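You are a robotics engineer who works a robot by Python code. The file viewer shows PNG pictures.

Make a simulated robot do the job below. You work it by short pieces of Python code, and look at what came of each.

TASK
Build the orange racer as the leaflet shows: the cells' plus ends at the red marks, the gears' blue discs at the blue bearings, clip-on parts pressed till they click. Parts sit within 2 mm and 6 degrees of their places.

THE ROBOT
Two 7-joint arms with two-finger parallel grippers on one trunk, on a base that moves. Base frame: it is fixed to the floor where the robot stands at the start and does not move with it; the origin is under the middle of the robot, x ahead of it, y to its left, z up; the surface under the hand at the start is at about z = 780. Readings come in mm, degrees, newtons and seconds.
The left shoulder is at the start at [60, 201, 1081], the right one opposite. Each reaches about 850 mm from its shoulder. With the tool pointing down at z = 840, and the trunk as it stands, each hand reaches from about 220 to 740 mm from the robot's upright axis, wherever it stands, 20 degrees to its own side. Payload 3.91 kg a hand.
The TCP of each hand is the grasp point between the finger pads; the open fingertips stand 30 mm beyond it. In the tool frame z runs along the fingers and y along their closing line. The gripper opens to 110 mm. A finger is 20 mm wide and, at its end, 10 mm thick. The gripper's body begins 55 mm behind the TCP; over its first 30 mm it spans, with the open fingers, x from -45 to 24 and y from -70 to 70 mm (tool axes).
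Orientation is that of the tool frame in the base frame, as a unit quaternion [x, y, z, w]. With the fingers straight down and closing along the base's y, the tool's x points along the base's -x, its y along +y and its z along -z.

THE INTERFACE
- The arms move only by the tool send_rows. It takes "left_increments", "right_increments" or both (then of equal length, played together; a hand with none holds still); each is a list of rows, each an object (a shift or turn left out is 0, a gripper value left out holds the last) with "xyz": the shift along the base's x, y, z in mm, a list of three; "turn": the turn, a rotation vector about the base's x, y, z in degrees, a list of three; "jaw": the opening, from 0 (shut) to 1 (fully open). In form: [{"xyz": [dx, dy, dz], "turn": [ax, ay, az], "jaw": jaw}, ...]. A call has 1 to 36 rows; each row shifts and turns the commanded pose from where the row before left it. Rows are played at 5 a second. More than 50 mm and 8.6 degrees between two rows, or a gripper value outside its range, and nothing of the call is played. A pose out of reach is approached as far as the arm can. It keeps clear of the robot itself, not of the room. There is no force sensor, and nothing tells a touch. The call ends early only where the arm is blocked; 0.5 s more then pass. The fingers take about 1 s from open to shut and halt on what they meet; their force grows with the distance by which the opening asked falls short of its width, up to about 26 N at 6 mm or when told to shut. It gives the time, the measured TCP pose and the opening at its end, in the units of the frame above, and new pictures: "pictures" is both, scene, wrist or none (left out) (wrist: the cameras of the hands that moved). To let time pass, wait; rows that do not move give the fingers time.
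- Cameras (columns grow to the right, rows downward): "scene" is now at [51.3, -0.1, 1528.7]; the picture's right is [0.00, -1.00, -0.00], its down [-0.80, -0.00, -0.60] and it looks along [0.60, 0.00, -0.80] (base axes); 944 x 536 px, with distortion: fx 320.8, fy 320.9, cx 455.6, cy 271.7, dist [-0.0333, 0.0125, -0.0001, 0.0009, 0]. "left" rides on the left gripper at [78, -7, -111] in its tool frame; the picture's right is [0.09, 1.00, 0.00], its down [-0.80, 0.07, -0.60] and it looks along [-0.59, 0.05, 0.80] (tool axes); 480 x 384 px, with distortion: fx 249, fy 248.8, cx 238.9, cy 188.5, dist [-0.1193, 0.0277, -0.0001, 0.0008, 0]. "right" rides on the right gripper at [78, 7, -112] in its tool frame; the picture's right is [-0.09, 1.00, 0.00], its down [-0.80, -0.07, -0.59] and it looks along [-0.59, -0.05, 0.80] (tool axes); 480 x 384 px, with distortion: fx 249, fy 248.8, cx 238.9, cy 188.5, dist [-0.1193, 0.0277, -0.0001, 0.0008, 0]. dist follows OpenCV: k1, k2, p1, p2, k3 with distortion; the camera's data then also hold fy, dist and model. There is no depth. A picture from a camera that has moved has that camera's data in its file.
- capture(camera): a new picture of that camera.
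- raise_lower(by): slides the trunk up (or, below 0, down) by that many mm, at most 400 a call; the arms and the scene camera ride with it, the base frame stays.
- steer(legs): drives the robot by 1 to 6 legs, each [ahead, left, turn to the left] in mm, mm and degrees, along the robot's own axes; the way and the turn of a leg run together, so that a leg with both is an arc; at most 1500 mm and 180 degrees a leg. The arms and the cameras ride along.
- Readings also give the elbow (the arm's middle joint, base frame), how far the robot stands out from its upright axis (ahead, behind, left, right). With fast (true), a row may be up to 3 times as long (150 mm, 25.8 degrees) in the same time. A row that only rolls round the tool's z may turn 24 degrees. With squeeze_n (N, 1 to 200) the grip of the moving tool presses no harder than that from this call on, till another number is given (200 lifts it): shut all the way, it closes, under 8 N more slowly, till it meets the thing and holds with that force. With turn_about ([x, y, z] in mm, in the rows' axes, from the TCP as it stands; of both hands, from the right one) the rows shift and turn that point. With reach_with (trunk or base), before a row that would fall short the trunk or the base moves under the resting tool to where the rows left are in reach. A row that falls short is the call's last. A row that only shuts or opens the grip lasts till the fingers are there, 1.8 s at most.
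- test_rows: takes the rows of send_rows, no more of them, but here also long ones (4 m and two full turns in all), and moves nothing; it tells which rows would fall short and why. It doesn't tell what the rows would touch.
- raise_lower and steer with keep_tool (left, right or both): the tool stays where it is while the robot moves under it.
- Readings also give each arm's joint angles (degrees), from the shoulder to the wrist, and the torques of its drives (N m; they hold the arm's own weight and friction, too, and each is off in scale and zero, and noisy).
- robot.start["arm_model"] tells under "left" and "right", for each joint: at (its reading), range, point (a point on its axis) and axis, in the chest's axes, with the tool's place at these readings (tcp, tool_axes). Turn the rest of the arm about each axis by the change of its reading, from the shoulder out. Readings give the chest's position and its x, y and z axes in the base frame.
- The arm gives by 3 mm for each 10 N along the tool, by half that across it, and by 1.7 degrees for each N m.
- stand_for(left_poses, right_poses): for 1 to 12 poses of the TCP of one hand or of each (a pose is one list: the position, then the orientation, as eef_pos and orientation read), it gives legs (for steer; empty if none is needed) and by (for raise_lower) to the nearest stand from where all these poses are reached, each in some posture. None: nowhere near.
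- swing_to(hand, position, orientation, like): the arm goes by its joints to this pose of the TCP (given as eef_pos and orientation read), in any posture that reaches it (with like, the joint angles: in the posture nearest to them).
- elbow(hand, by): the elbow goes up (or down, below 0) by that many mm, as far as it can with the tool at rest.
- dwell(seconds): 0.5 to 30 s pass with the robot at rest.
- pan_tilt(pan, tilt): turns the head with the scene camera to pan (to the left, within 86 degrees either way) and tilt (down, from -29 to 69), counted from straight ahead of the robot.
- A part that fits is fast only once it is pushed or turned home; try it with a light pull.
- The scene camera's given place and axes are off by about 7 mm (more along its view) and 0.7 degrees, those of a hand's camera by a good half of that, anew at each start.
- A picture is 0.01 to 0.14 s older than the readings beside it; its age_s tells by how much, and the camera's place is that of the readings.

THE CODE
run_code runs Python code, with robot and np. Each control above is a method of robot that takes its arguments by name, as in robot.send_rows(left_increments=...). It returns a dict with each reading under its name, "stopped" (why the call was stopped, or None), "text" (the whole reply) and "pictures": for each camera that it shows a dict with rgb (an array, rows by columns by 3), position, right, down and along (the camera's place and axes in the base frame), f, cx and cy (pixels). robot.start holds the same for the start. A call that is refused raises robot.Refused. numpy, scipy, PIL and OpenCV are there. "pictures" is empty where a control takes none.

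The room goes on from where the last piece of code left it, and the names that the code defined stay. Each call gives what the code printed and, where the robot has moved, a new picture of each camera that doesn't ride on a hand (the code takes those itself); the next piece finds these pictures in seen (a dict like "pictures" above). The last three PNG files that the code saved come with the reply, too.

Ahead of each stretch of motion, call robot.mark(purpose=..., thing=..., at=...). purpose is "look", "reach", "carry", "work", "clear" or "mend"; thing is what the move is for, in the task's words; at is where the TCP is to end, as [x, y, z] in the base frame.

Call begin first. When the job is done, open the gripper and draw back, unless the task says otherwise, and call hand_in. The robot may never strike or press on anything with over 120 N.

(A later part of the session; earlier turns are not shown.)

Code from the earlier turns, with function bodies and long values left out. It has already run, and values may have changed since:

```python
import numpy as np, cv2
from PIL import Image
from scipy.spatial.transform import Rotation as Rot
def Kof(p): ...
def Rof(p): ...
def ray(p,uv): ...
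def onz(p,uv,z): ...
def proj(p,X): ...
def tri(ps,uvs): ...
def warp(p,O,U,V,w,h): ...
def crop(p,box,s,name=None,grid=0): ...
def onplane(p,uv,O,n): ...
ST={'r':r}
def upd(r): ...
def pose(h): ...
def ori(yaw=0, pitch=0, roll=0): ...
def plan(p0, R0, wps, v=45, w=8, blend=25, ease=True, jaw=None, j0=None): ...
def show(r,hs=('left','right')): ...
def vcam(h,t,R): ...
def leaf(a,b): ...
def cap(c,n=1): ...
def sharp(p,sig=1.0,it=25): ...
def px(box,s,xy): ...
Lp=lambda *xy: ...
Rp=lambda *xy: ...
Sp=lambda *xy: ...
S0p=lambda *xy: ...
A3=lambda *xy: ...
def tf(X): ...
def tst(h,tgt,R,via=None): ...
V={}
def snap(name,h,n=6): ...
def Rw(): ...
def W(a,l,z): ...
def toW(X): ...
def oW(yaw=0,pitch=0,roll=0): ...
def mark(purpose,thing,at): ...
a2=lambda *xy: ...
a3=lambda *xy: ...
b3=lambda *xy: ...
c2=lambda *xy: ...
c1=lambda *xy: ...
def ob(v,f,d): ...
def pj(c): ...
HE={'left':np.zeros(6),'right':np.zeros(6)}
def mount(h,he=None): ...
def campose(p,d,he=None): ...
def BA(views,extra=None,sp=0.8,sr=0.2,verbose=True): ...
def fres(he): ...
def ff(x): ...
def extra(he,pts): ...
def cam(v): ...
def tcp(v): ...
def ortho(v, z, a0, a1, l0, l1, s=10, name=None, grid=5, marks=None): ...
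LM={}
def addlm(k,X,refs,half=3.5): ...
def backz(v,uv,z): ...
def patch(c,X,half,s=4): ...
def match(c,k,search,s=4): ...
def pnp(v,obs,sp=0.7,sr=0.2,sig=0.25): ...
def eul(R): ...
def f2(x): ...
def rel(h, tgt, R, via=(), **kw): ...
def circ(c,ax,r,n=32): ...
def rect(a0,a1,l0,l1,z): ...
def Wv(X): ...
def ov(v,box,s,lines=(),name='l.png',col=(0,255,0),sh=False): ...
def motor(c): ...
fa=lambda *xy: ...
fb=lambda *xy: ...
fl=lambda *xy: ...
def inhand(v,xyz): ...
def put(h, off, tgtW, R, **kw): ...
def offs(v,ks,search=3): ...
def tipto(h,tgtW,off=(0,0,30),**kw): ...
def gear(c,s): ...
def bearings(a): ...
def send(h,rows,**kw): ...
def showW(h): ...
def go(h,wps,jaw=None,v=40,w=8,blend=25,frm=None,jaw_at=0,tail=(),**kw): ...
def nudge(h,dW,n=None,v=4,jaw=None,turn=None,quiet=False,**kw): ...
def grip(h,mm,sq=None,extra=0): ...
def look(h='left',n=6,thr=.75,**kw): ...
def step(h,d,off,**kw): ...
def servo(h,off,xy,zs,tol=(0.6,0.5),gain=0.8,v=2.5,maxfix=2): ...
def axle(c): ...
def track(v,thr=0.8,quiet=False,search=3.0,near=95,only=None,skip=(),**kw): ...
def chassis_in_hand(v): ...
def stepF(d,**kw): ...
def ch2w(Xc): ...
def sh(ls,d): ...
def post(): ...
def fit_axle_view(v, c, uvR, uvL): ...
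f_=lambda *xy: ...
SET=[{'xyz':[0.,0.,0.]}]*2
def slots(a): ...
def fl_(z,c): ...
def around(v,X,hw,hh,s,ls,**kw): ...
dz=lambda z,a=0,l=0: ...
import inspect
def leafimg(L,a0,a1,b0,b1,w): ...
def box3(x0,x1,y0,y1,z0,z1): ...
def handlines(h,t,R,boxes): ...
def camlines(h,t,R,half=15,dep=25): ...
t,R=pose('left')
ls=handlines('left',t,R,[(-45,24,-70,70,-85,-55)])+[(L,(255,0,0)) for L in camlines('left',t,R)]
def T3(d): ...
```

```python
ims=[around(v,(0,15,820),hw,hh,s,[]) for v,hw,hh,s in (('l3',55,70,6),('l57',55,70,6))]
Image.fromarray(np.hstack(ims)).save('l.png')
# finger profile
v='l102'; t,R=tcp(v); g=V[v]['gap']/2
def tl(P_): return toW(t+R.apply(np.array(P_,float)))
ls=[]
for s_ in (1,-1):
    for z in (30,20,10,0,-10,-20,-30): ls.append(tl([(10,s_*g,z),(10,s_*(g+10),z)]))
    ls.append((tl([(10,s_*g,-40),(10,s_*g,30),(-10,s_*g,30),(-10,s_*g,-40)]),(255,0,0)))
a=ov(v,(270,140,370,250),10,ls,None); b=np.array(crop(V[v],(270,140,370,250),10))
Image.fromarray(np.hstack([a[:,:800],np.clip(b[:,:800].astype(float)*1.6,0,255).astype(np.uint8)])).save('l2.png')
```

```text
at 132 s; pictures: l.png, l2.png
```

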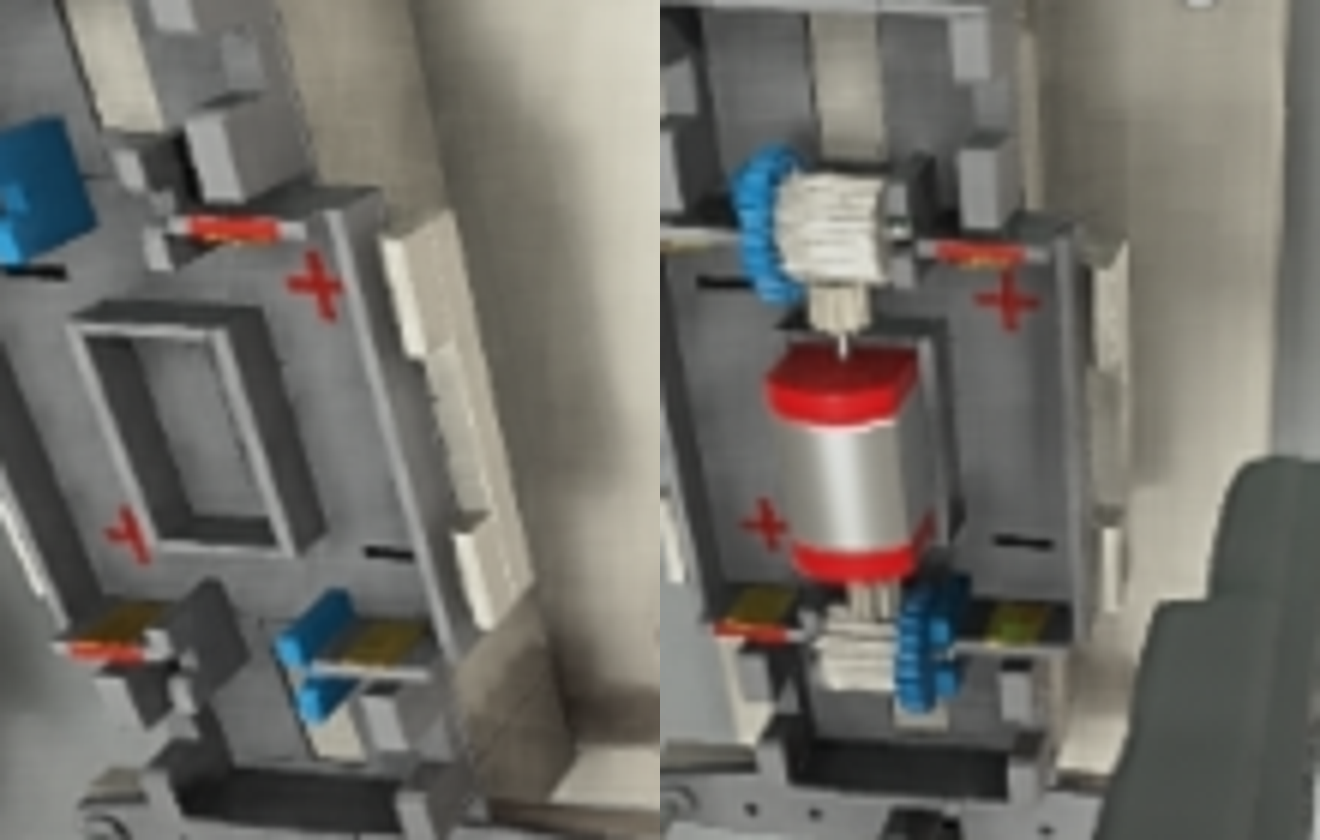

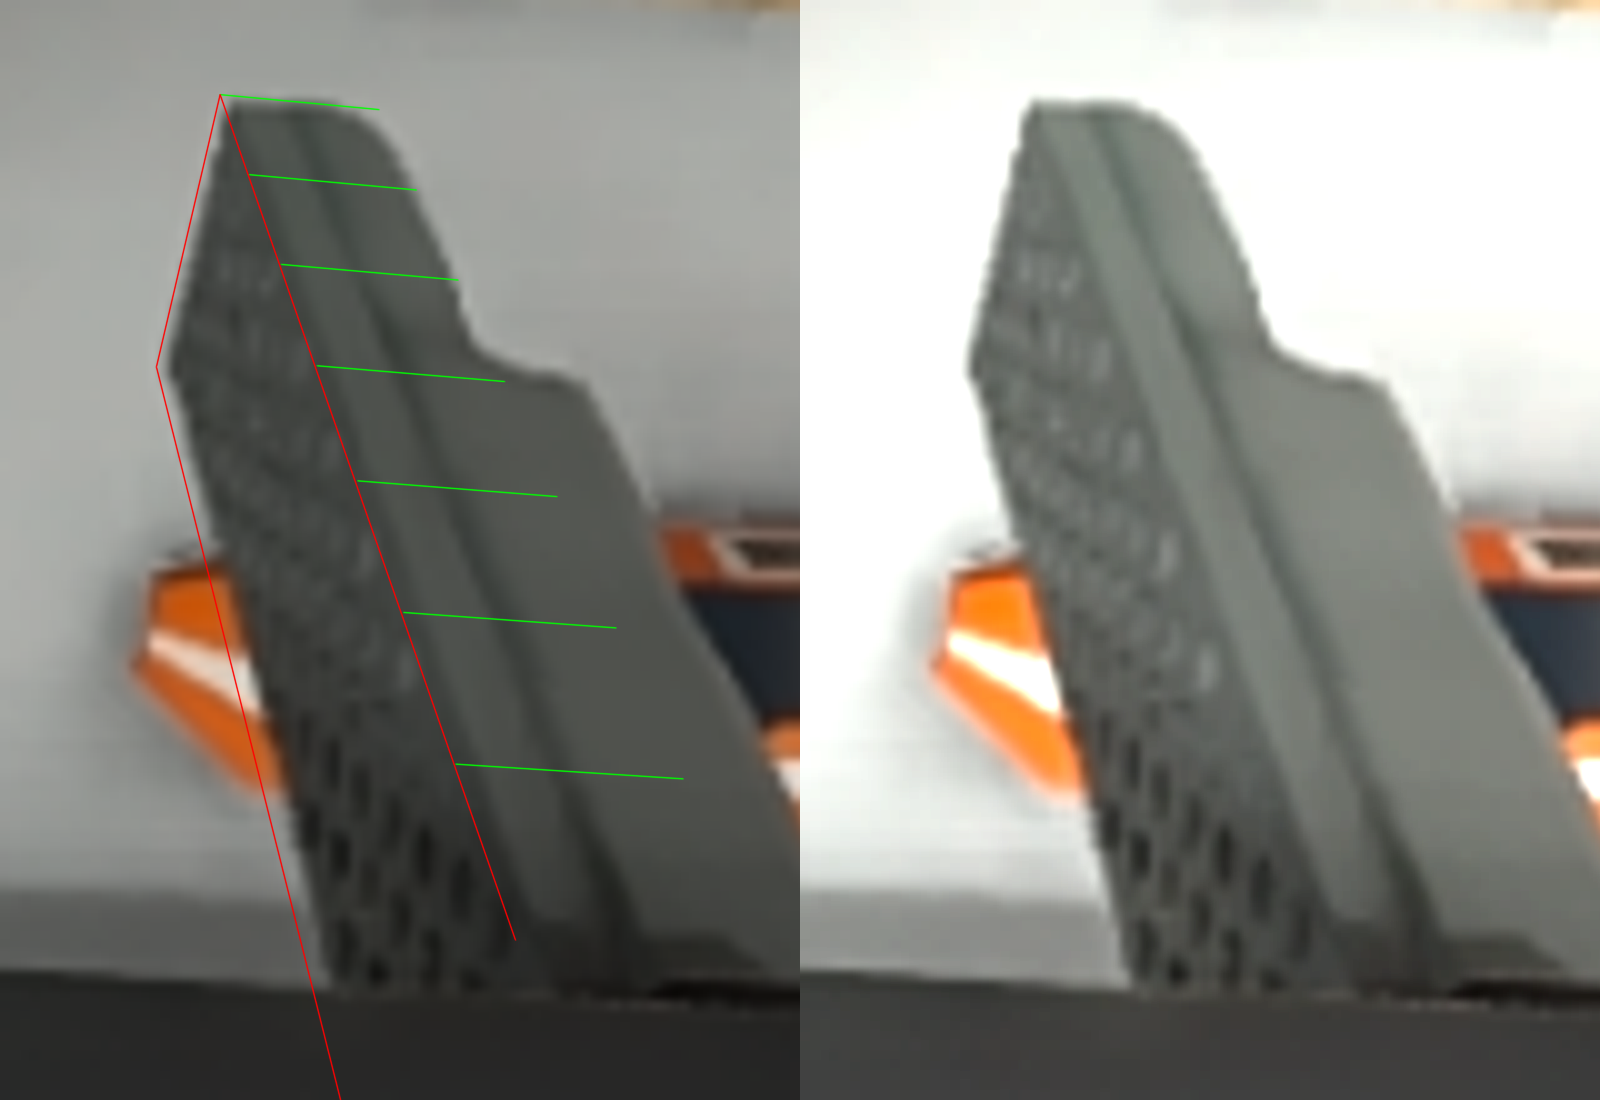

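```python
def sbox(x0,x1,y0,y1,z0,z1,st=1.0):
    g=[np.linspace(a,b,max(2,int(np.ceil((b-a)/st))+1)) for a,b in((x0,x1),(y0,y1),(z0,z1))]
    X=np.stack(np.meshgrid(*g,indexing='ij'),-1); m=np.zeros(X.shape[:3],bool); m[[0,-1]]=1;m[:,[0,-1]]=1;m[:,:,[0,-1]]=1
    return X[m]
def dbox(P_,b):
    lo=np.array(b[0::2]);hi=np.array(b[1::2]); q=np.maximum(lo-P_,P_-hi)
    return np.linalg.norm(np.maximum(q,0),axis=-1)+np.minimum(q.max(-1),0)
def dcyl(P_,c,r,z0,z1):
    q=np.stack([np.linalg.norm(P_[...,:2]-c,axis=-1)-r,np.maximum(z0-P_[...,2],P_[...,2]-z1)],-1)
    return np.linalg.norm(np.maximum(q,0),axis=-1)+np.minimum(q.max(-1),0)
def handpts(g,st=1.5):
    o={}
    o['f']=np.vstack([sbox(-10,10,g,g+10,0,30,st),sbox(-10,10,-g-10,-g,0,30,st)])
    o['f2']=np.vstack([sbox(-11,11,g,g+16,-45,1,2.5),sbox(-11,11,-g-16,-g,-45,1,2.5),sbox(-15,15,-g-18,g+18,-57,-42,4)])
    o['b']=np.vstack([sbox(-24,24,-56,56,-105,-55,6),sbox(-45,-24,-25,25,-105,-55,5),sbox(-36,36,-36,36,-180,-105,10)])
    o['c']=sbox(66,104,-21,7,-140,-100,5)
    return o
def wheel_in_tool(th,u,c):
    # low (+x) tip corner is c above the tray floor, wheel axis u ahead of it
    t=np.radians(th); up=5.1-c
    return np.array([10-(u*np.cos(t)+up*np.sin(t)),0,30+u*np.sin(t)-up*np.cos(t)])
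def placeR(th,ph):
    # quadrant frame: x=outward a, y=outward l, z=up ; columns = tool axes (mirror-free for rear-left)
    t=np.radians(th); zt=np.array([0,-np.cos(t),-np.sin(t)]); xt=np.array([0,-np.sin(t),np.cos(t)]); yt=np.cross(zt,xt)
    return Rot.from_rotvec([0,-ph,0],degrees=True).as_matrix()@np.c_[xt,yt,zt]
def clear(th,ph,u,c,lab=False):
    w=wheel_in_tool(th,u,c);M=placeR(th,ph);res={}
    for l,g in ((39.5,12.4),(35,12.4),(31,12.4),(31,14.0)):
        H=HP[g]
        for k,p_ in H.items():
            X=(p_-w)@M.T+[42.1,l,827]
            d={}
            if k in('f','f2'):
                Xb=X.copy();Xb[:,0]-=(X[:,1]-20)*.115
                d['bump']=dbox(Xb,(59,72,0,43,818,821)); d['base']=dcyl(X,(65.7,40),4.5,818,823); d['post']=dcyl(X,(65.7,40),1.4,818,830.5)
                d['tab']=dbox(X,(-24.5,24.5,0,29.7,812,825)); d['bay']=dbox(X,(-28.2,28.2,0,26,818,828))
            if lab:
                d['label']=dbox(X,(4,79,76,180,851,852.5)); d['disp']=dbox(X,(-16,111,98,220,780,852))
            for n,x in d.items(): res[n]=min(res.get(n,99),x.min())
    return res
HP={g:handpts(g) for g in (12.4,14.0)}
for th in (0,20,30,40,50,55,70,90):
    for ph in (0,15,25,35,45,55):
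        u,c=(-7,1.0) if th==0 else ((1,1) if th<70 else (-3,3))
        r=clear(th,ph,u,c,True); print(th,ph,{k:round(float(x),1) for k,x in r.items()})
```

```text
0 0 {'bump': -1.0, 'base': -2.0, 'post': -0.8, 'tab': -2.8, 'bay': 0.9, 'label': 5.0, 'disp': -36.0}
0 15 {'bump': -1.5, 'base': -2.5, 'post': -1.2, 'tab': -2.4, 'bay': 2.1, 'label': -0.2, 'disp': -35.9}
0 25 {'bump': -1.4, 'base': -0.6, 'post': -1.1, 'tab': 0.9, 'bay': 4.8, 'label': -0.7, 'disp': -35.9}
0 35 {'bump': -1.5, 'base': -1.9, 'post': -0.6, 'tab': 4.8, 'bay': 7.7, 'label': -0.3, 'disp': -36.0}
0 45 {'bump': -1.3, 'base': -2.3, 'post': -1.2, 'tab': 8.9, 'bay': 10.5, 'label': 0.3, 'disp': -35.1}
0 55 {'bump': 0.7, 'base': -0.0, 'post': -1.2, 'tab': 12.8, 'bay': 13.3, 'label': -0.6, 'disp': -35.8}
20 0 {'bump': -1.5, 'base': -2.5, 'post': -1.0, 'tab': -1.0, 'bay': 0.9, 'label': -0.6, 'disp': -35.8}
20 15 {'bump': -1.5, 'base': -2.5, 'post': -1.2, 'tab': -2.8, 'bay': 0.9, 'label': -0.7, 'disp': -36.0}
20 25 {'bump': -1.5, 'base': -2.5, 'post': -1.2, 'tab': -2.8, 'bay': 0.9, 'label': -0.7, 'disp': -35.9}
20 35 {'bump': -1.5, 'base': -2.0, 'post': -0.9, 'tab': -2.1, 'bay': 0.9, 'label': -0.7, 'disp': -35.8}
20 45 {'bump': 2.2, 'base': 0.2, 'post': -0.8, 'tab': 0.2, 'bay': 2.7, 'label': -0.7, 'disp': -36.0}
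20 55 {'bump': 6.0, 'base': 4.0, 'post': -0.3, 'tab': 3.6, 'bay': 5.2, 'label': -0.7, 'disp': -36.0}
30 0 {'bump': -1.4, 'base': -2.4, 'post': -1.0, 'tab': -0.7, 'bay': 0.9, 'label': -0.7, 'disp': -29.1}
30 15 {'bump': -1.5, 'base': -2.4, 'post': -1.1, 'tab': -2.8, 'bay': 0.9, 'label': -0.7, 'disp': -35.0}
30 25 {'bump': -1.4, 'base': -2.5, 'post': -1.0, 'tab': -2.8, 'bay': 0.9, 'label': -0.7, 'disp': -35.7}
30 35 {'bump': -0.3, 'base': -1.4, 'post': -1.2, 'tab': -2.1, 'bay': 0.9, 'label': -0.7, 'disp': -35.8}
30 45 {'bump': 3.2, 'base': 1.2, 'post': -1.2, 'tab': -0.1, 'bay': 2.7, 'label': -0.7, 'disp': -36.0}
30 55 {'bump': 6.8, 'base': 4.8, 'post': 0.3, 'tab': 2.8, 'bay': 5.0, 'label': -0.7, 'disp': -35.6}
40 0 {'bump': -1.2, 'base': -2.3, 'post': -1.0, 'tab': -0.0, 'bay': 0.9, 'label': -0.7, 'disp': -11.5}
40 15 {'bump': -1.5, 'base': -2.4, 'post': -1.1, 'tab': -2.8, 'bay': 0.9, 'label': -0.7, 'disp': -18.4}
40 25 {'bump': -0.5, 'base': -1.9, 'post': -1.1, 'tab': -2.8, 'bay': 0.9, 'label': -0.7, 'disp': -23.3}
40 35 {'bump': 1.6, 'base': 0.2, 'post': -0.9, 'tab': -2.1, 'bay': 0.9, 'label': -0.7, 'disp': -28.3}
40 45 {'bump': 4.7, 'base': 2.7, 'post': -0.7, 'tab': -0.4, 'bay': 2.6, 'label': -0.7, 'disp': -30.9}
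40 55 {'bump': 8.0, 'base': 5.9, 'post': 1.9, 'tab': 2.0, 'bay': 4.6, 'label': -0.7, 'disp': -33.6}
50 0 {'bump': -1.3, 'base': -2.3, 'post': -1.0, 'tab': 0.5, 'bay': 0.9, 'label': -0.6, 'disp': 5.8}
50 15 {'bump': -0.8, 'base': -2.0, 'post': -1.3, 'tab': -2.8, 'bay': 0.9, 'label': -0.7, 'disp': -1.8}
50 25 {'bump': 1.8, 'base': 0.3, 'post': -1.2, 'tab': -2.8, 'bay': 0.9, 'label': -0.7, 'disp': -7.7}
50 35 {'bump': 4.2, 'base': 2.6, 'post': -0.3, 'tab': -2.1, 'bay': 0.9, 'label': -0.7, 'disp': -14.1}
50 45 {'bump': 6.8, 'base': 5.0, 'post': 2.1, 'tab': -0.7, 'bay': 2.3, 'label': -0.7, 'disp': -18.7}
50 55 {'bump': 9.7, 'base': 7.8, 'post': 4.7, 'tab': 1.1, 'bay': 4.1, 'label': -0.7, 'disp': -21.4}
55 0 {'bump': -1.2, 'base': -2.4, 'post': -1.0, 'tab': 0.9, 'bay': 0.9, 'label': -0.6, 'disp': 14.1}
55 15 {'bump': 0.6, 'base': -0.7, 'post': -1.1, 'tab': -2.8, 'bay': 0.9, 'label': -0.7, 'disp': 6.3}
55 25 {'bump': 3.3, 'base': 1.7, 'post': -1.2, 'tab': -2.8, 'bay': 0.9, 'label': -0.6, 'disp': -0.1}
55 35 {'bump': 5.7, 'base': 4.2, 'post': 1.1, 'tab': -2.1, 'bay': 0.9, 'label': -0.7, 'disp': -7.3}
55 45 {'bump': 8.1, 'base': 6.5, 'post': 3.8, 'tab': -0.8, 'bay': 2.2, 'label': -0.2, 'disp': -12.8}
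55 55 {'bump': 10.9, 'base': 9.1, 'post': 6.4, 'tab': 0.6, 'bay': 3.8, 'label': -0.7, 'disp': -14.9}
70 0 {'bump': -1.4, 'base': -2.4, 'post': -1.0, 'tab': -0.8, 'bay': 2.9, 'label': 5.6, 'disp': 26.4}
70 15 {'bump': 2.6, 'base': 1.0, 'post': -1.0, 'tab': -0.8, 'bay': 2.9, 'label': 2.6, 'disp': 23.4}
70 25 {'bump': 5.3, 'base': 3.8, 'post': -0.4, 'tab': -0.8, 'bay': 3.0, 'label': 0.9, 'disp': 17.1}
70 35 {'bump': 7.7, 'base': 6.3, 'post': 2.6, 'tab': 0.0, 'bay': 4.0, 'label': -0.1, 'disp': 8.2}
70 45 {'bump': 9.9, 'base': 8.5, 'post': 5.7, 'tab': 1.1, 'bay': 5.0, 'label': 2.5, 'disp': 0.6}
70 55 {'bump': 12.4, 'base': 10.9, 'post': 8.5, 'tab': 2.3, 'bay': 5.9, 'label': 4.6, 'disp': -1.9}
90 0 {'bump': 3.0, 'base': 1.0, 'post': -0.9, 'tab': -0.8, 'bay': 2.9, 'label': 17.6, 'disp': 39.6}
90 15 {'bump': 7.4, 'base': 5.8, 'post': -0.3, 'tab': -0.8, 'bay': 2.9, 'label': 17.6, 'disp': 39.6}
90 25 {'bump': 10.0, 'base': 8.7, 'post': 3.3, 'tab': -0.8, 'bay': 2.9, 'label': 17.6, 'disp': 39.2}
90 35 {'bump': 12.3, 'base': 11.2, 'post': 6.9, 'tab': -0.8, 'bay': 2.9, 'label': 17.6, 'disp': 29.9}
90 45 {'bump': 14.5, 'base': 13.4, 'post': 10.2, 'tab': -0.8, 'bay': 1.9, 'label': 17.7, 'disp': 24.0}
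90 55 {'bump': 16.7, 'base': 15.7, 'post': 13.2, 'tab': -1.8, 'bay': 1.9, 'label': 17.6, 'disp': 20.9}
at 132 s; pictures: none, as the robot has not moved
```

```python
def clear(th,ph,u,c,side):
    w=wheel_in_tool(th,u,c);M=placeR(th,ph);res={}
    for l,g in ((39.3,12.4),(35,12.4),(31,12.4),(31,14.0)):
        H=HP[g]
        for k,p_ in H.items():
            if k in 'bc' and l==35: continue
            X=(p_-w)@M.T+[42.1,l,827]
            d={}
            if k in('f','f2'):
                Xb=X.copy();Xb[:,0]-=(X[:,1]-20)*.115
                d['bump']=dbox(Xb,(59,72,0,43,818,821)); d['base']=dcyl(X,(65.7,40),4.5,818,823); d['post']=dcyl(X,(65.7,40),1.4,818,830.5)
                d['tab']=dbox(X,(-24.5,24.5,0,29.7,812,825)); d['bay']=dbox(X,(-28.2,28.2,0,26,818,828))
            else: d['table']=(X[:,2]-783)/3
            if side=='RR': d['label']=dbox(X,(4,79,76,180,851,852.5)); d['disp']=dbox(X,(-16,111,98,220,780,852))
            if side=='RF': d['label']=dbox(X,(-79,-4,76,180,851,852.5)); d['disp']=dbox(X,(-111,16,98,220,780,852))
            for n,x in d.items(): res[n]=min(res.get(n,99),x.min())
    return res
HP={g:handpts(g,2) for g in (12.4,14.0)}
import time;t0=time.time()
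for side in ('L','RF','RR'):
    out=[]
    for th in (25,35,45,55):
        for ph in (-70,-55,-40,25,35,45,55,65):
            for u,c in ((0,1),(0,3.5),(2,2.5),(-2,3)):
                r=clear(th,ph,u,c,side); k=min(r,key=r.get); out.append((round(float(r[k]),1),th,ph,u,c,k))
    out.sort(reverse=True); print(side,out[:14],time.time()-t0)
```

```text
L [(4.8, 55, 65, 0, 3.5, 'table'), (4.5, 55, 65, -2, 3, 'table'), (3.9, 55, 55, -2, 3, 'tab'), (3.5, 55, 65, 2, 2.5, 'tab'), (3.5, 45, 55, 0, 3.5, 'post'), (3.3, 55, 65, 0, 1, 'tab'), (3.2, 55, 55, 0, 3.5, 'tab'), (3.1, 45, 65, 2, 2.5, 'table'), (2.8, 45, 65, 0, 3.5, 'table'), (2.8, 45, 65, 0, 1, 'table'), (2.7, 35, -55, -2, 3, 'bump'), (2.5, 45, 65, -2, 3, 'table'), (2.1, 45, 55, 0, 1, 'tab'), (1.9, 45, 55, -2, 3, 'post')] 2.4776623249053955
RF [(2.7, 35, -55, -2, 3, 'bump'), (1.3, 35, -55, 0, 3.5, 'bump'), (1.2, 45, -70, 0, 3.5, 'table'), (1.0, 45, -70, -2, 3, 'table'), (0.7, 25, -55, 2, 2.5, 'table'), (0.4, 25, -55, 0, 3.5, 'table'), (0.4, 25, -55, 0, 1, 'table'), (0.3, 35, -55, 0, 1, 'bump'), (-0.1, 45, -70, 0, 1, 'bump'), (-0.2, 45, -55, -2, 3, 'base'), (-0.3, 35, -55, 2, 2.5, 'bump'), (-0.3, 35, -70, 2, 2.5, 'table'), (-0.5, 45, -70, 2, 2.5, 'bump'), (-0.5, 35, -70, 0, 3.5, 'table')] 6.293239593505859
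RR [(-1.1, 55, 25, 0, 3.5, 'disp'), (-1.3, 55, 25, 2, 2.5, 'tab'), (-2.8, 55, 25, 0, 1, 'tab'), (-2.9, 55, 25, -2, 3, 'disp'), (-6.5, 55, 35, 2, 2.5, 'disp'), (-8.1, 55, 35, 0, 3.5, 'disp'), (-8.1, 55, 35, 0, 1, 'disp'), (-9.8, 55, 35, -2, 3, 'disp'), (-10.4, 55, -40, 2, 2.5, 'disp'), (-11.9, 55, -40, 0, 3.5, 'disp'), (-11.9, 55, -40, 0, 1, 'disp'), (-12.1, 55, 45, 2, 2.5, 'disp'), (-13.4, 55, -40, -2, 3, 'disp'), (-13.5, 55, 45, 0, 3.5, 'disp')] 10.174951314926147
at 132 s; pictures: none, as the robot has not moved
```

```python
def boxof(v,X,hw,hh):
    uv=proj(cam(v),[W(*X)])[0]; x0=int(uv[0]-hw);y0=int(uv[1]-hh); return (x0,y0,x0+2*hw,y0+2*hh)
b3=boxof('l3',(0,15,820),55,70); b57=boxof('l57',(0,15,820),55,70)
def T2v(p3,p57):
    X,e=tri([cam('l3'),cam('l57')],[px(b3,6,p3),px(b57,6,(p57[0]-660,p57[1]))]); return f2(toW(X)),[x.tolist() for x in e]
print(T2v((384,238),(1091,268)),T2v((402,240),(1111,270)),T2v((426,356),(1117,366)),T2v((455,531),(1101,527)),T2v((472,531),(1118,528)),T2v((494,625),(1117,607)))
def tabs(zt=824.5,a0=10,a1=24,l0=27,l1=29.5): 
    return [rect(sa*a0,sa*a1,sl*l0,sl*l1,zt) for sa in(1,-1) for sl in(1,-1)]
ims=[around(v,(0,28,822),28,50,9,tabs()) for v in ('l3','l57','l2')]
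Image.fromarray(np.hstack(ims)).save('l.png')
```

```text
('[-23.17 28.71 822.94]', [[0.0, 0.6], [0.0, -0.5]]) ('[-23.35 31.24 823.75]', [[0.0, 0.5], [0.0, -0.5]]) ('[-11.47 31.94 825.26]', [[-0.0, -0.1], [-0.0, 0.1]]) ('[11.51 28.99 823.50]', [[-0.0, 0.4], [0.0, -0.4]]) ('[11.30 31.27 823.70]', [[-0.0, 0.5], [0.0, -0.5]]) ('[24.38 30.62 822.90]', [[-0.0, 0.0], [0.0, -0.0]])
at 132 s; pictures: l.png
```

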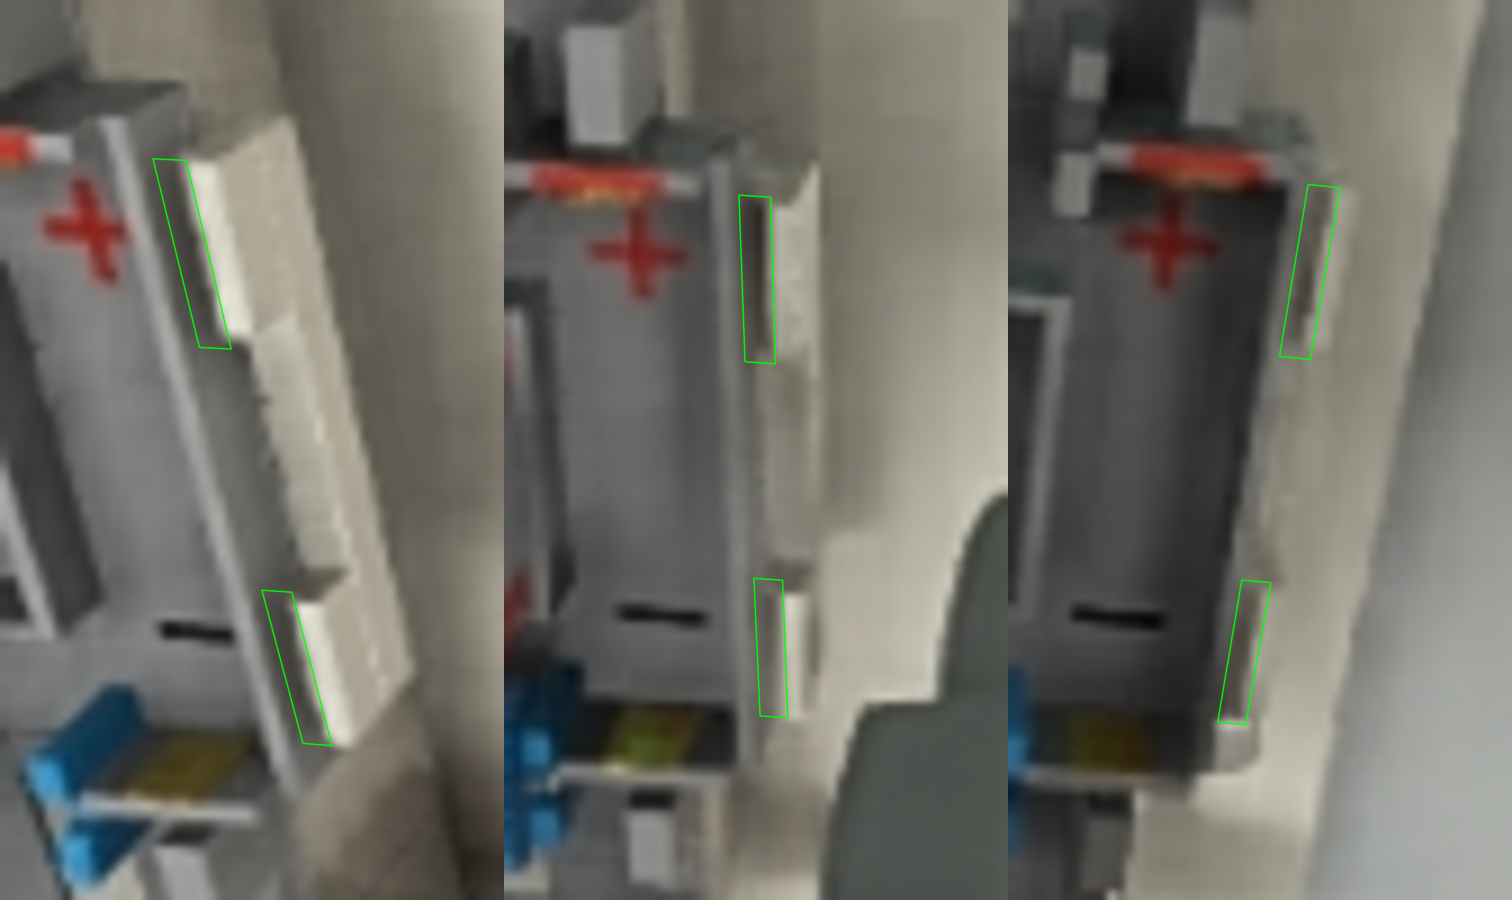

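```python
def clear2(th,ph,xw,zw,side='RR',ret=False):
    w=np.array([xw,0,zw]);M=placeR(th,ph);res={}
    for l,g in ((39.3,12.4),(35,12.4),(30.3,12.4),(31,14.0)):
        for k,p_ in HP[g].items():
            if k!='f' and l in(35,30.3): continue
            X=(p_-w)@M.T+[42.1,l,827]; d={}
            if k=='f':
                Xb=X.copy();Xb[:,0]-=(X[:,1]-20)*.115
                d['bump']=dbox(Xb,(59,72,0,43,818,821)); d['base']=dcyl(X,(65.7,40),4.5,818,823); d['post']=dcyl(X,(65.7,40),1.3,818,830.5)
                d['tab']=dbox(X,(-23.7,23.7,0,31,812,823)); d['bay']=np.minimum(dbox(X,(-28.2,28.2,0,26,818,827)),dbox(X,(26,28.2,0,24,818,831.5))); d['wall']=dbox(X,(28,54,0,20,818,831.7))
            elif side=='RR' and k!='c': d['label']=dbox(X,(4,79,76,180,851,852.5)); d['disp']=dbox(X,(-16,111,98,220,780,852))
            for n,x in d.items(): res[n]=min(res.get(n,99),x.min())
    return res
def cline(th,xw,zw,m=0):
    t=np.radians(th); s=np.linspace(-5.1,5.1,103); x=xw+s*np.sin(t); z=zw+s*np.cos(t)
    return ((np.abs(x)<10-m)&(z<30-m)).sum()*.1
HP={g:handpts(g,1.3) for g in (12.4,14.0)}
for g in HP: HP[g]['f']=HP[g]['f'][HP[g]['f'][:,2]>12]; HP[g].pop('c')
for th in (70,80,90,105,120,135):
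    out=[]
    for ph in (0,8,14,20,26,34):
        for xw in (5,7,8.5,10,11,12):
            for zw in (25,26.5,27.5,28.5,30):
                if cline(th,xw,zw)<3.8 or cline(th,xw,zw,1.2)<2.4: continue
                r=clear2(th,ph,xw,zw); k=min(r,key=r.get); out.append((round(float(r[k]),1),ph,xw,zw,round(cline(th,xw,zw),1),k))
    out.sort(reverse=True); print(th,out[:9])
```

```text
70 [(-0.3, 34, 10, 26.5, np.float64(5.1), 'tab'), (-0.3, 26, 11, 28.5, np.float64(4.1), 'tab'), (-0.4, 34, 11, 27.5, np.float64(4.1), 'label'), (-0.4, 34, 10, 27.5, np.float64(5.1), 'tab'), (-0.4, 34, 10, 25, np.float64(5.1), 'tab'), (-0.5, 34, 11, 25, np.float64(4.1), 'label'), (-0.5, 26, 11, 26.5, np.float64(4.1), 'tab'), (-0.5, 20, 11, 28.5, np.float64(4.1), 'post'), (-0.6, 34, 11, 28.5, np.float64(4.1), 'label')]
80 [(0.3, 34, 11, 27.5, np.float64(4.1), 'tab'), (0.3, 34, 11, 26.5, np.float64(4.1), 'tab'), (0.3, 34, 11, 25, np.float64(4.1), 'tab'), (0.2, 34, 11, 28.5, np.float64(4.1), 'tab'), (0.0, 26, 11, 28.5, np.float64(4.1), 'tab'), (0.0, 20, 11, 28.5, np.float64(4.1), 'tab'), (-0.1, 26, 11, 27.5, np.float64(4.1), 'tab'), (-0.1, 26, 11, 26.5, np.float64(4.1), 'tab'), (-0.1, 26, 11, 25, np.float64(4.1), 'tab')]
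90 [(0.3, 34, 11, 28.5, np.float64(4.1), 'tab'), (0.3, 34, 11, 27.5, np.float64(4.1), 'tab'), (0.3, 34, 11, 26.5, np.float64(4.1), 'tab'), (0.3, 34, 11, 25, np.float64(4.1), 'tab'), (0.3, 26, 11, 28.5, np.float64(4.1), 'tab'), (0.3, 26, 11, 27.5, np.float64(4.1), 'tab'), (0.3, 26, 11, 26.5, np.float64(4.1), 'tab'), (0.3, 26, 11, 25, np.float64(4.1), 'tab'), (0.3, 20, 11, 28.5, np.float64(4.1), 'tab')]
105 [(0.1, 14, 11, 26.5, np.float64(4.1), 'post'), (0.0, 14, 11, 27.5, np.float64(4.1), 'tab'), (-0.3, 8, 10, 27.5, np.float64(5.1), 'tab'), (-0.4, 20, 11, 27.5, np.float64(4.1), 'tab'), (-0.4, 20, 11, 26.5, np.float64(4.1), 'tab'), (-0.4, 20, 11, 25, np.float64(4.1), 'tab'), (-0.4, 8, 11, 27.5, np.float64(4.1), 'post'), (-0.5, 14, 11, 25, np.float64(4.1), 'post'), (-0.7, 14, 10, 27.5, np.float64(5.1), 'tab')]
120 [(-0.1, 14, 11, 25, np.float64(4.0), 'post'), (-0.1, 8, 10, 26.5, np.float64(5.1), 'post'), (-0.1, 0, 7, 28.5, np.float64(6.4), 'post'), (-0.7, 14, 10, 25, np.float64(5.1), 'tab'), (-0.7, 8, 10, 25, np.float64(5.1), 'post'), (-0.7, 0, 8.5, 27.5, np.float64(6.7), 'post'), (-0.7, 0, 7, 27.5, np.float64(8.4), 'post'), (-0.8, 14, 10, 26.5, np.float64(5.1), 'tab'), (-0.8, 0, 11, 25, np.float64(4.0), 'post')]
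135 [(-0.1, 8, 10, 25, np.float64(5.1), 'post'), (-0.1, 0, 8.5, 26.5, np.float64(7.1), 'post'), (-0.8, 0, 8.5, 25, np.float64(7.3), 'post'), (-0.9, 14, 10, 25, np.float64(5.1), 'tab'), (-0.9, 8, 8.5, 26.5, np.float64(7.1), 'tab'), (-0.9, 8, 8.5, 25, np.float64(7.3), 'tab'), (-0.9, 0, 10, 25, np.float64(5.1), 'post'), (-0.9, 0, 7, 28.5, np.float64(6.4), 'bay'), (-1.0, 0, 7, 27.5, np.float64(7.8), 'bay')]
at 132 s; pictures: none, as the robot has not moved
```

```python
h='left'
mark('reach','first wheel',W(263,-2,810))
r=go(h,[(W(120,22,915),oW(0,8)),(W(225,5,890),oW(0,18))],jaw=32,v=42,tail=SET)
v=look(h,quiet=False,only=()); crop(V[v],(0,0,480,260),3,'l.png'); print(v,V[v]['q'])
```

```text
left W [223.6   5.8 888. ] ypr [-0.1  0.6 18. ] err [-1.4  0.8 -2. ] gap 32.5 q [-20.2, 54.5, -2.6, 87.8, -43.6, 34.1, 52.0] tq [-5.32, -12.08, 0.86, -5.25, -0.2, -0.46, 0.06] t 133.8
l103 tip [232.83 6.08 859.47] ypr [-0.08 0.59 17.99] sd [0.71 0.71 0.70] d [0.00 0.00 0.00 0.00 0.00 0.00] n 0 bad [] rms []
l103 [-20.2, 54.5, -2.6, 87.8, -43.6, 34.1, 52.0]
at 134 s; pictures: scene, l.png
```

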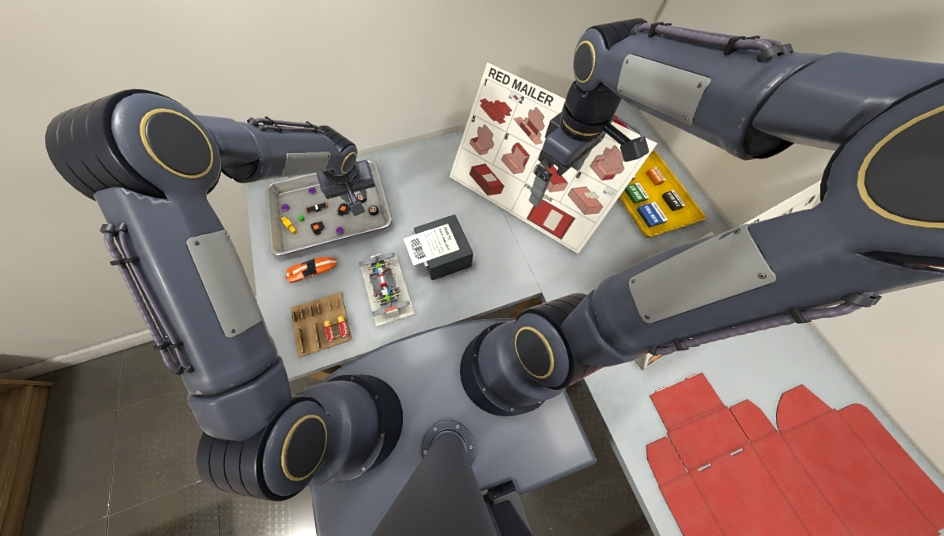

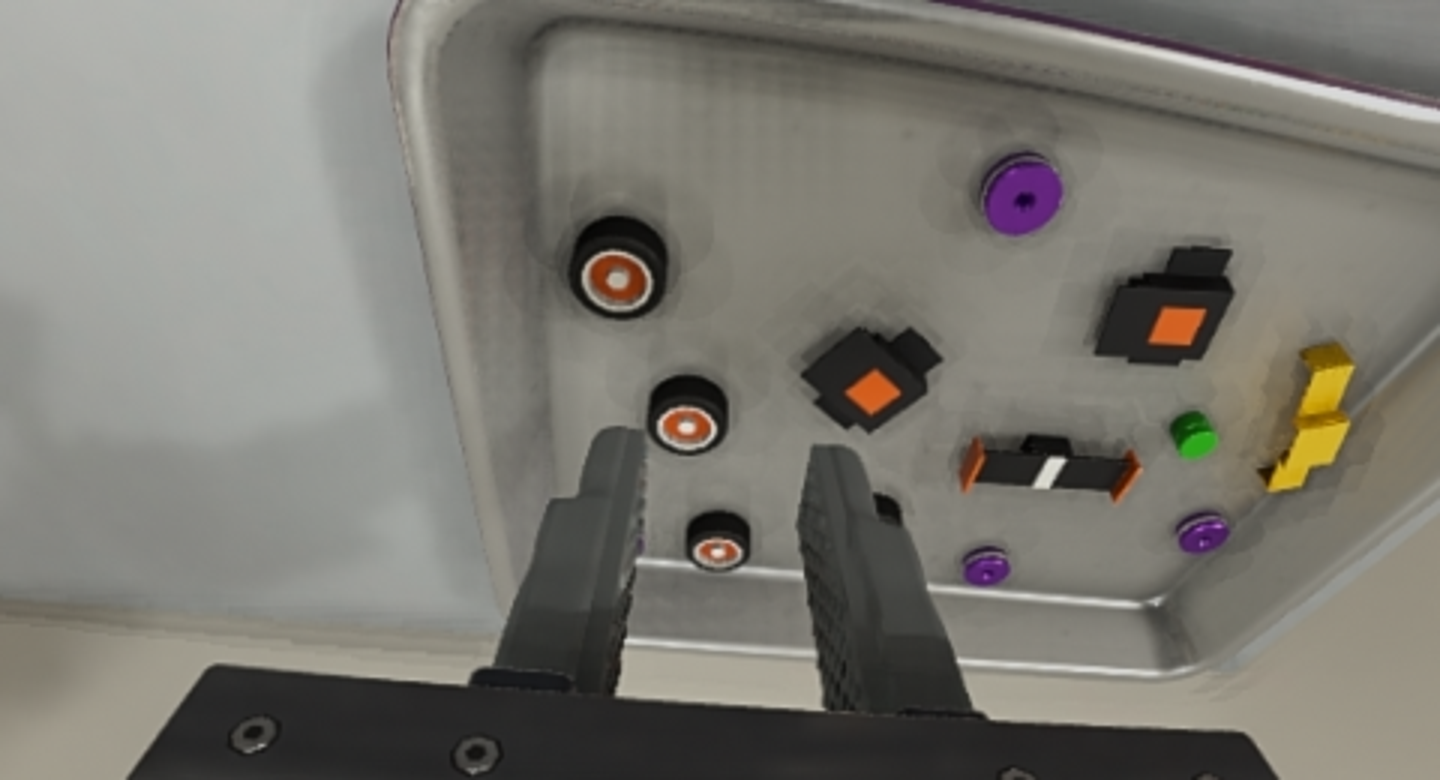

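```python
P103={'w1':(617,279),'w2':(686,427),'w3':(717,551),'cv1':(873,391),'cv2':(1177,326),'r1':(1024,200),'r2':(988,571),'r3':(1205,536),'knob':(1197,441),'wing':(1049,472)}
P1={'w1':(548,461),'w2':(585,533),'w3':(610,611),'cv1':(673,512),'cv2':(806,473),'r1':(717,422),'r2':(769,626),'r3':(889,598),'knob':(848,534),'wing':(775,555)}
for k in P103: print(k,T3({'l1':P1[k],'l103':P103[k]}))
print('far-left floor corner',T3({'l1':(886,652),'l103':(1152,604)}))
print('near-right floor corner',T3({'l1':(519,366),'l103':(545,32)}))
a=np.array(crop(V['l103'],(180,55,330,200),5)); b=np.array(crop(V['l103'],(310,45,460,190),5))
Image.fromarray(np.hstack([a,b])).save('l.png')
def rim(z,a0=157,a1=384,l0=-59,l1=238): return rect(a0,a1,l0,l1,z)
ims=[ov(v,(120,0,480,250),2,[(np.vstack([np.linspace(L[i],L[i+1],20) for i in range(4)]),c) for L,c in((rim(810),(0,255,0)),(rim(820),(255,0,0)))],None) for v in('l1','l103')]
Image.fromarray(np.hstack(ims)).save('l2.png')
```

```text
w1 ('[230.96 -23.14 793.04]', [[-0.2, 0.2], [0.4, -0.4]])
w2 ('[280.99 -2.19 794.08]', [[-0.4, 0.3], [0.7, -0.5]])
w3 ('[345.55 12.97 792.90]', [[-0.5, 0.3], [0.8, -0.5]])
cv1 ('[263.97 53.27 789.36]', [[-0.3, 0.4], [0.6, -0.9]])
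cv2 ('[228.70 132.80 790.07]', [[-0.1, 0.4], [0.4, -0.9]])
r1 ('[201.35 76.54 786.01]', [[-0.0, 0.4], [0.2, -1.0]])
r2 ('[355.54 125.33 786.05]', [[-0.2, 0.3], [0.4, -0.4]])
r3 ('[324.66 206.02 784.21]', [[-0.1, 0.3], [0.3, -0.4]])
knob ('[271.45 166.53 788.80]', [[-0.1, 0.4], [0.4, -0.7]])
wing ('[290.46 121.26 790.85]', [[-0.2, 0.4], [0.5, -0.7]])
far-left floor corner ('[379.11 216.19 780.37]', [[-0.3, 0.4], [0.5, -0.6]])
near-right floor corner ('[179.78 -41.66 772.53]', [[-0.0, -0.0], [0.0, 0.0]])
at 134 s; pictures: l.png, l2.png
```

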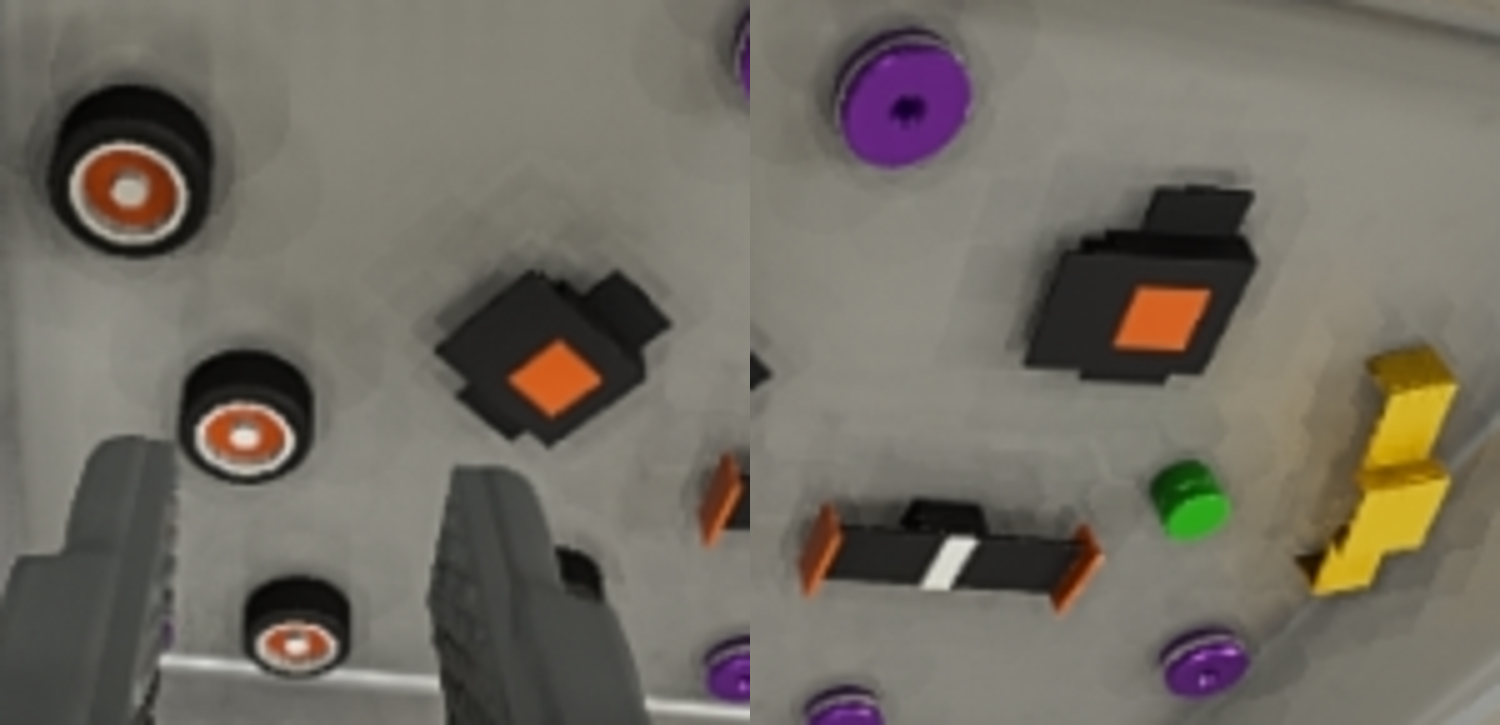

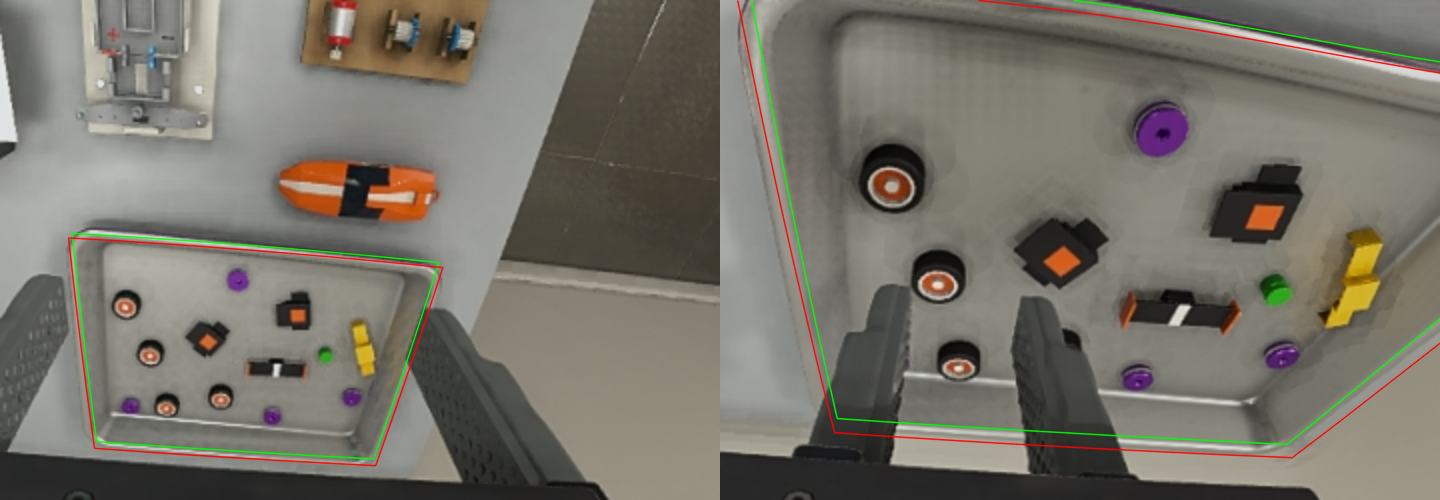

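```python
R=oW(0,43); wt=wheel_in_tool(43,-2.7,1.2); print(wt)
G=W(281,-2.2,786.5)-R.apply(wt); print(f2(toW(G)))
pre=G+Rw().apply([-8,0,22])
r=go(h,[(pre,R)],v=25,w=6,tail=SET)
v=look(h,quiet=False,only=()); crop(V[v],(0,0,480,260),3,'l.png'); print(v,V[v]['q'])
```

```text
[ 9.3  0.  25.3]
[270.55 -2.20 811.36]
left W [262.    0.2 832.5] ypr [ 0.   0.3 42.8] err [-0.6  2.4 -0.9] gap 32.5 q [-53.6, 84.2, -54.7, 93.5, -42.2, -14.3, 89.2] tq [-4.58, -11.78, -3.31, -3.15, 0.13, -0.02, 0.02] t 135.5
l104 tip [282.36 0.36 810.48] ypr [0.00 0.29 42.78] sd [0.70 0.71 0.70] d [0.00 0.00 0.00 0.00 0.00 0.00] n 0 bad [] rms []
l104 [-53.6, 84.2, -54.7, 93.5, -42.2, -14.3, 89.2]
at 136 s; pictures: scene, l.png
```

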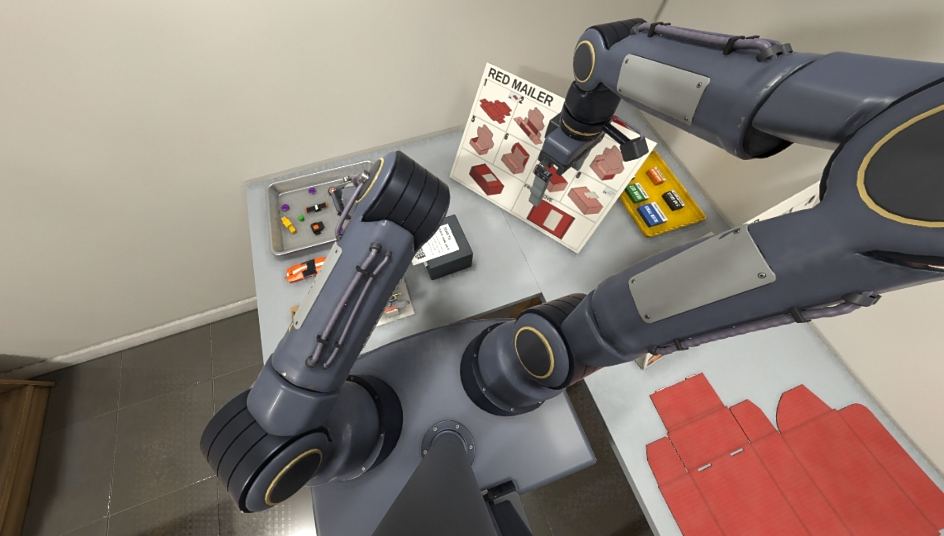

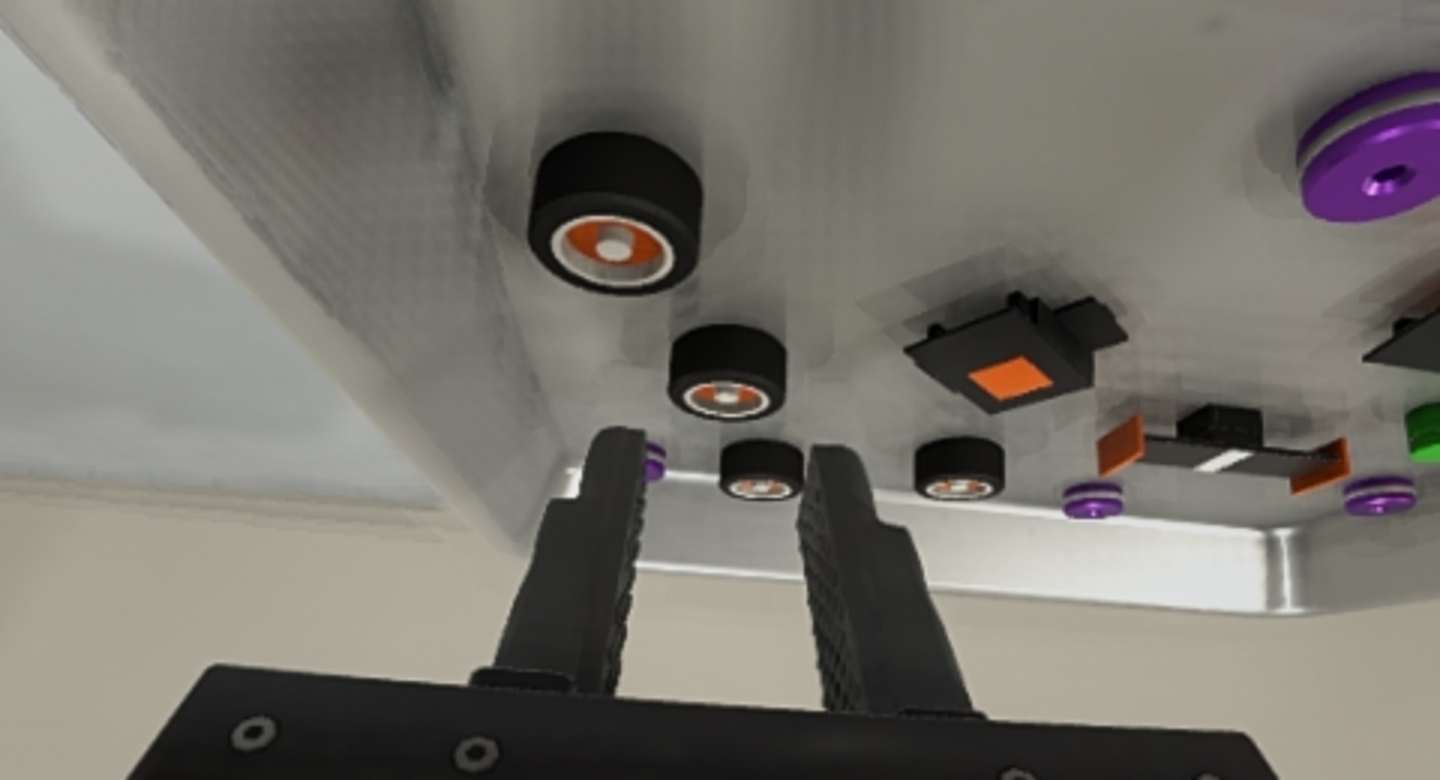

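```python
def blob(v,uv,rad,f):
    im=V[v]['f32'] if 'f32' in V[v] else V[v]['rgb'].astype(np.float32)
    x0,y0=int(round(uv[0])),int(round(uv[1])); sub=im[y0-rad:y0+rad+1,x0-rad:x0+rad+1]
    w=f(sub); yy,xx=np.mgrid[y0-rad:y0+rad+1,x0-rad:x0+rad+1]
    return np.array([(w*xx).sum(),(w*yy).sum()])/w.sum()
a=np.array(crop(V['l104'],(170,35,280,175),7)); b=np.array(crop(V['l104'],(290,35,400,175),7))
Image.fromarray(np.hstack([a,b])).save('l.png')
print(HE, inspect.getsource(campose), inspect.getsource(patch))
print(ST['r']['left_elbow'],toW(ST['r']['left_elbow']))
```

```text
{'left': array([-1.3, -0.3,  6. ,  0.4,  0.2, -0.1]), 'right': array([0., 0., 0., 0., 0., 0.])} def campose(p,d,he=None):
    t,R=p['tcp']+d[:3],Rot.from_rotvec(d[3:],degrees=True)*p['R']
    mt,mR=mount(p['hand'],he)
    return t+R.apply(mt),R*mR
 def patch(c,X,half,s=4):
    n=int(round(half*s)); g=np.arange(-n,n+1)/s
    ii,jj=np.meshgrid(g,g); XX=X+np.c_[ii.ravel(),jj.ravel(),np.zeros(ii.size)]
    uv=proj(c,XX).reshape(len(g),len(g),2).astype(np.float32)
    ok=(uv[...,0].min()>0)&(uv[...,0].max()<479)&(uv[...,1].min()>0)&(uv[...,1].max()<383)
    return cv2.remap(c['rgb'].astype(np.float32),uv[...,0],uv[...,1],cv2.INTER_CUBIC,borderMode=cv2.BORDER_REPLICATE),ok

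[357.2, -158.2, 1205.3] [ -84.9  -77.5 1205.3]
at 136 s; pictures: l.png
```

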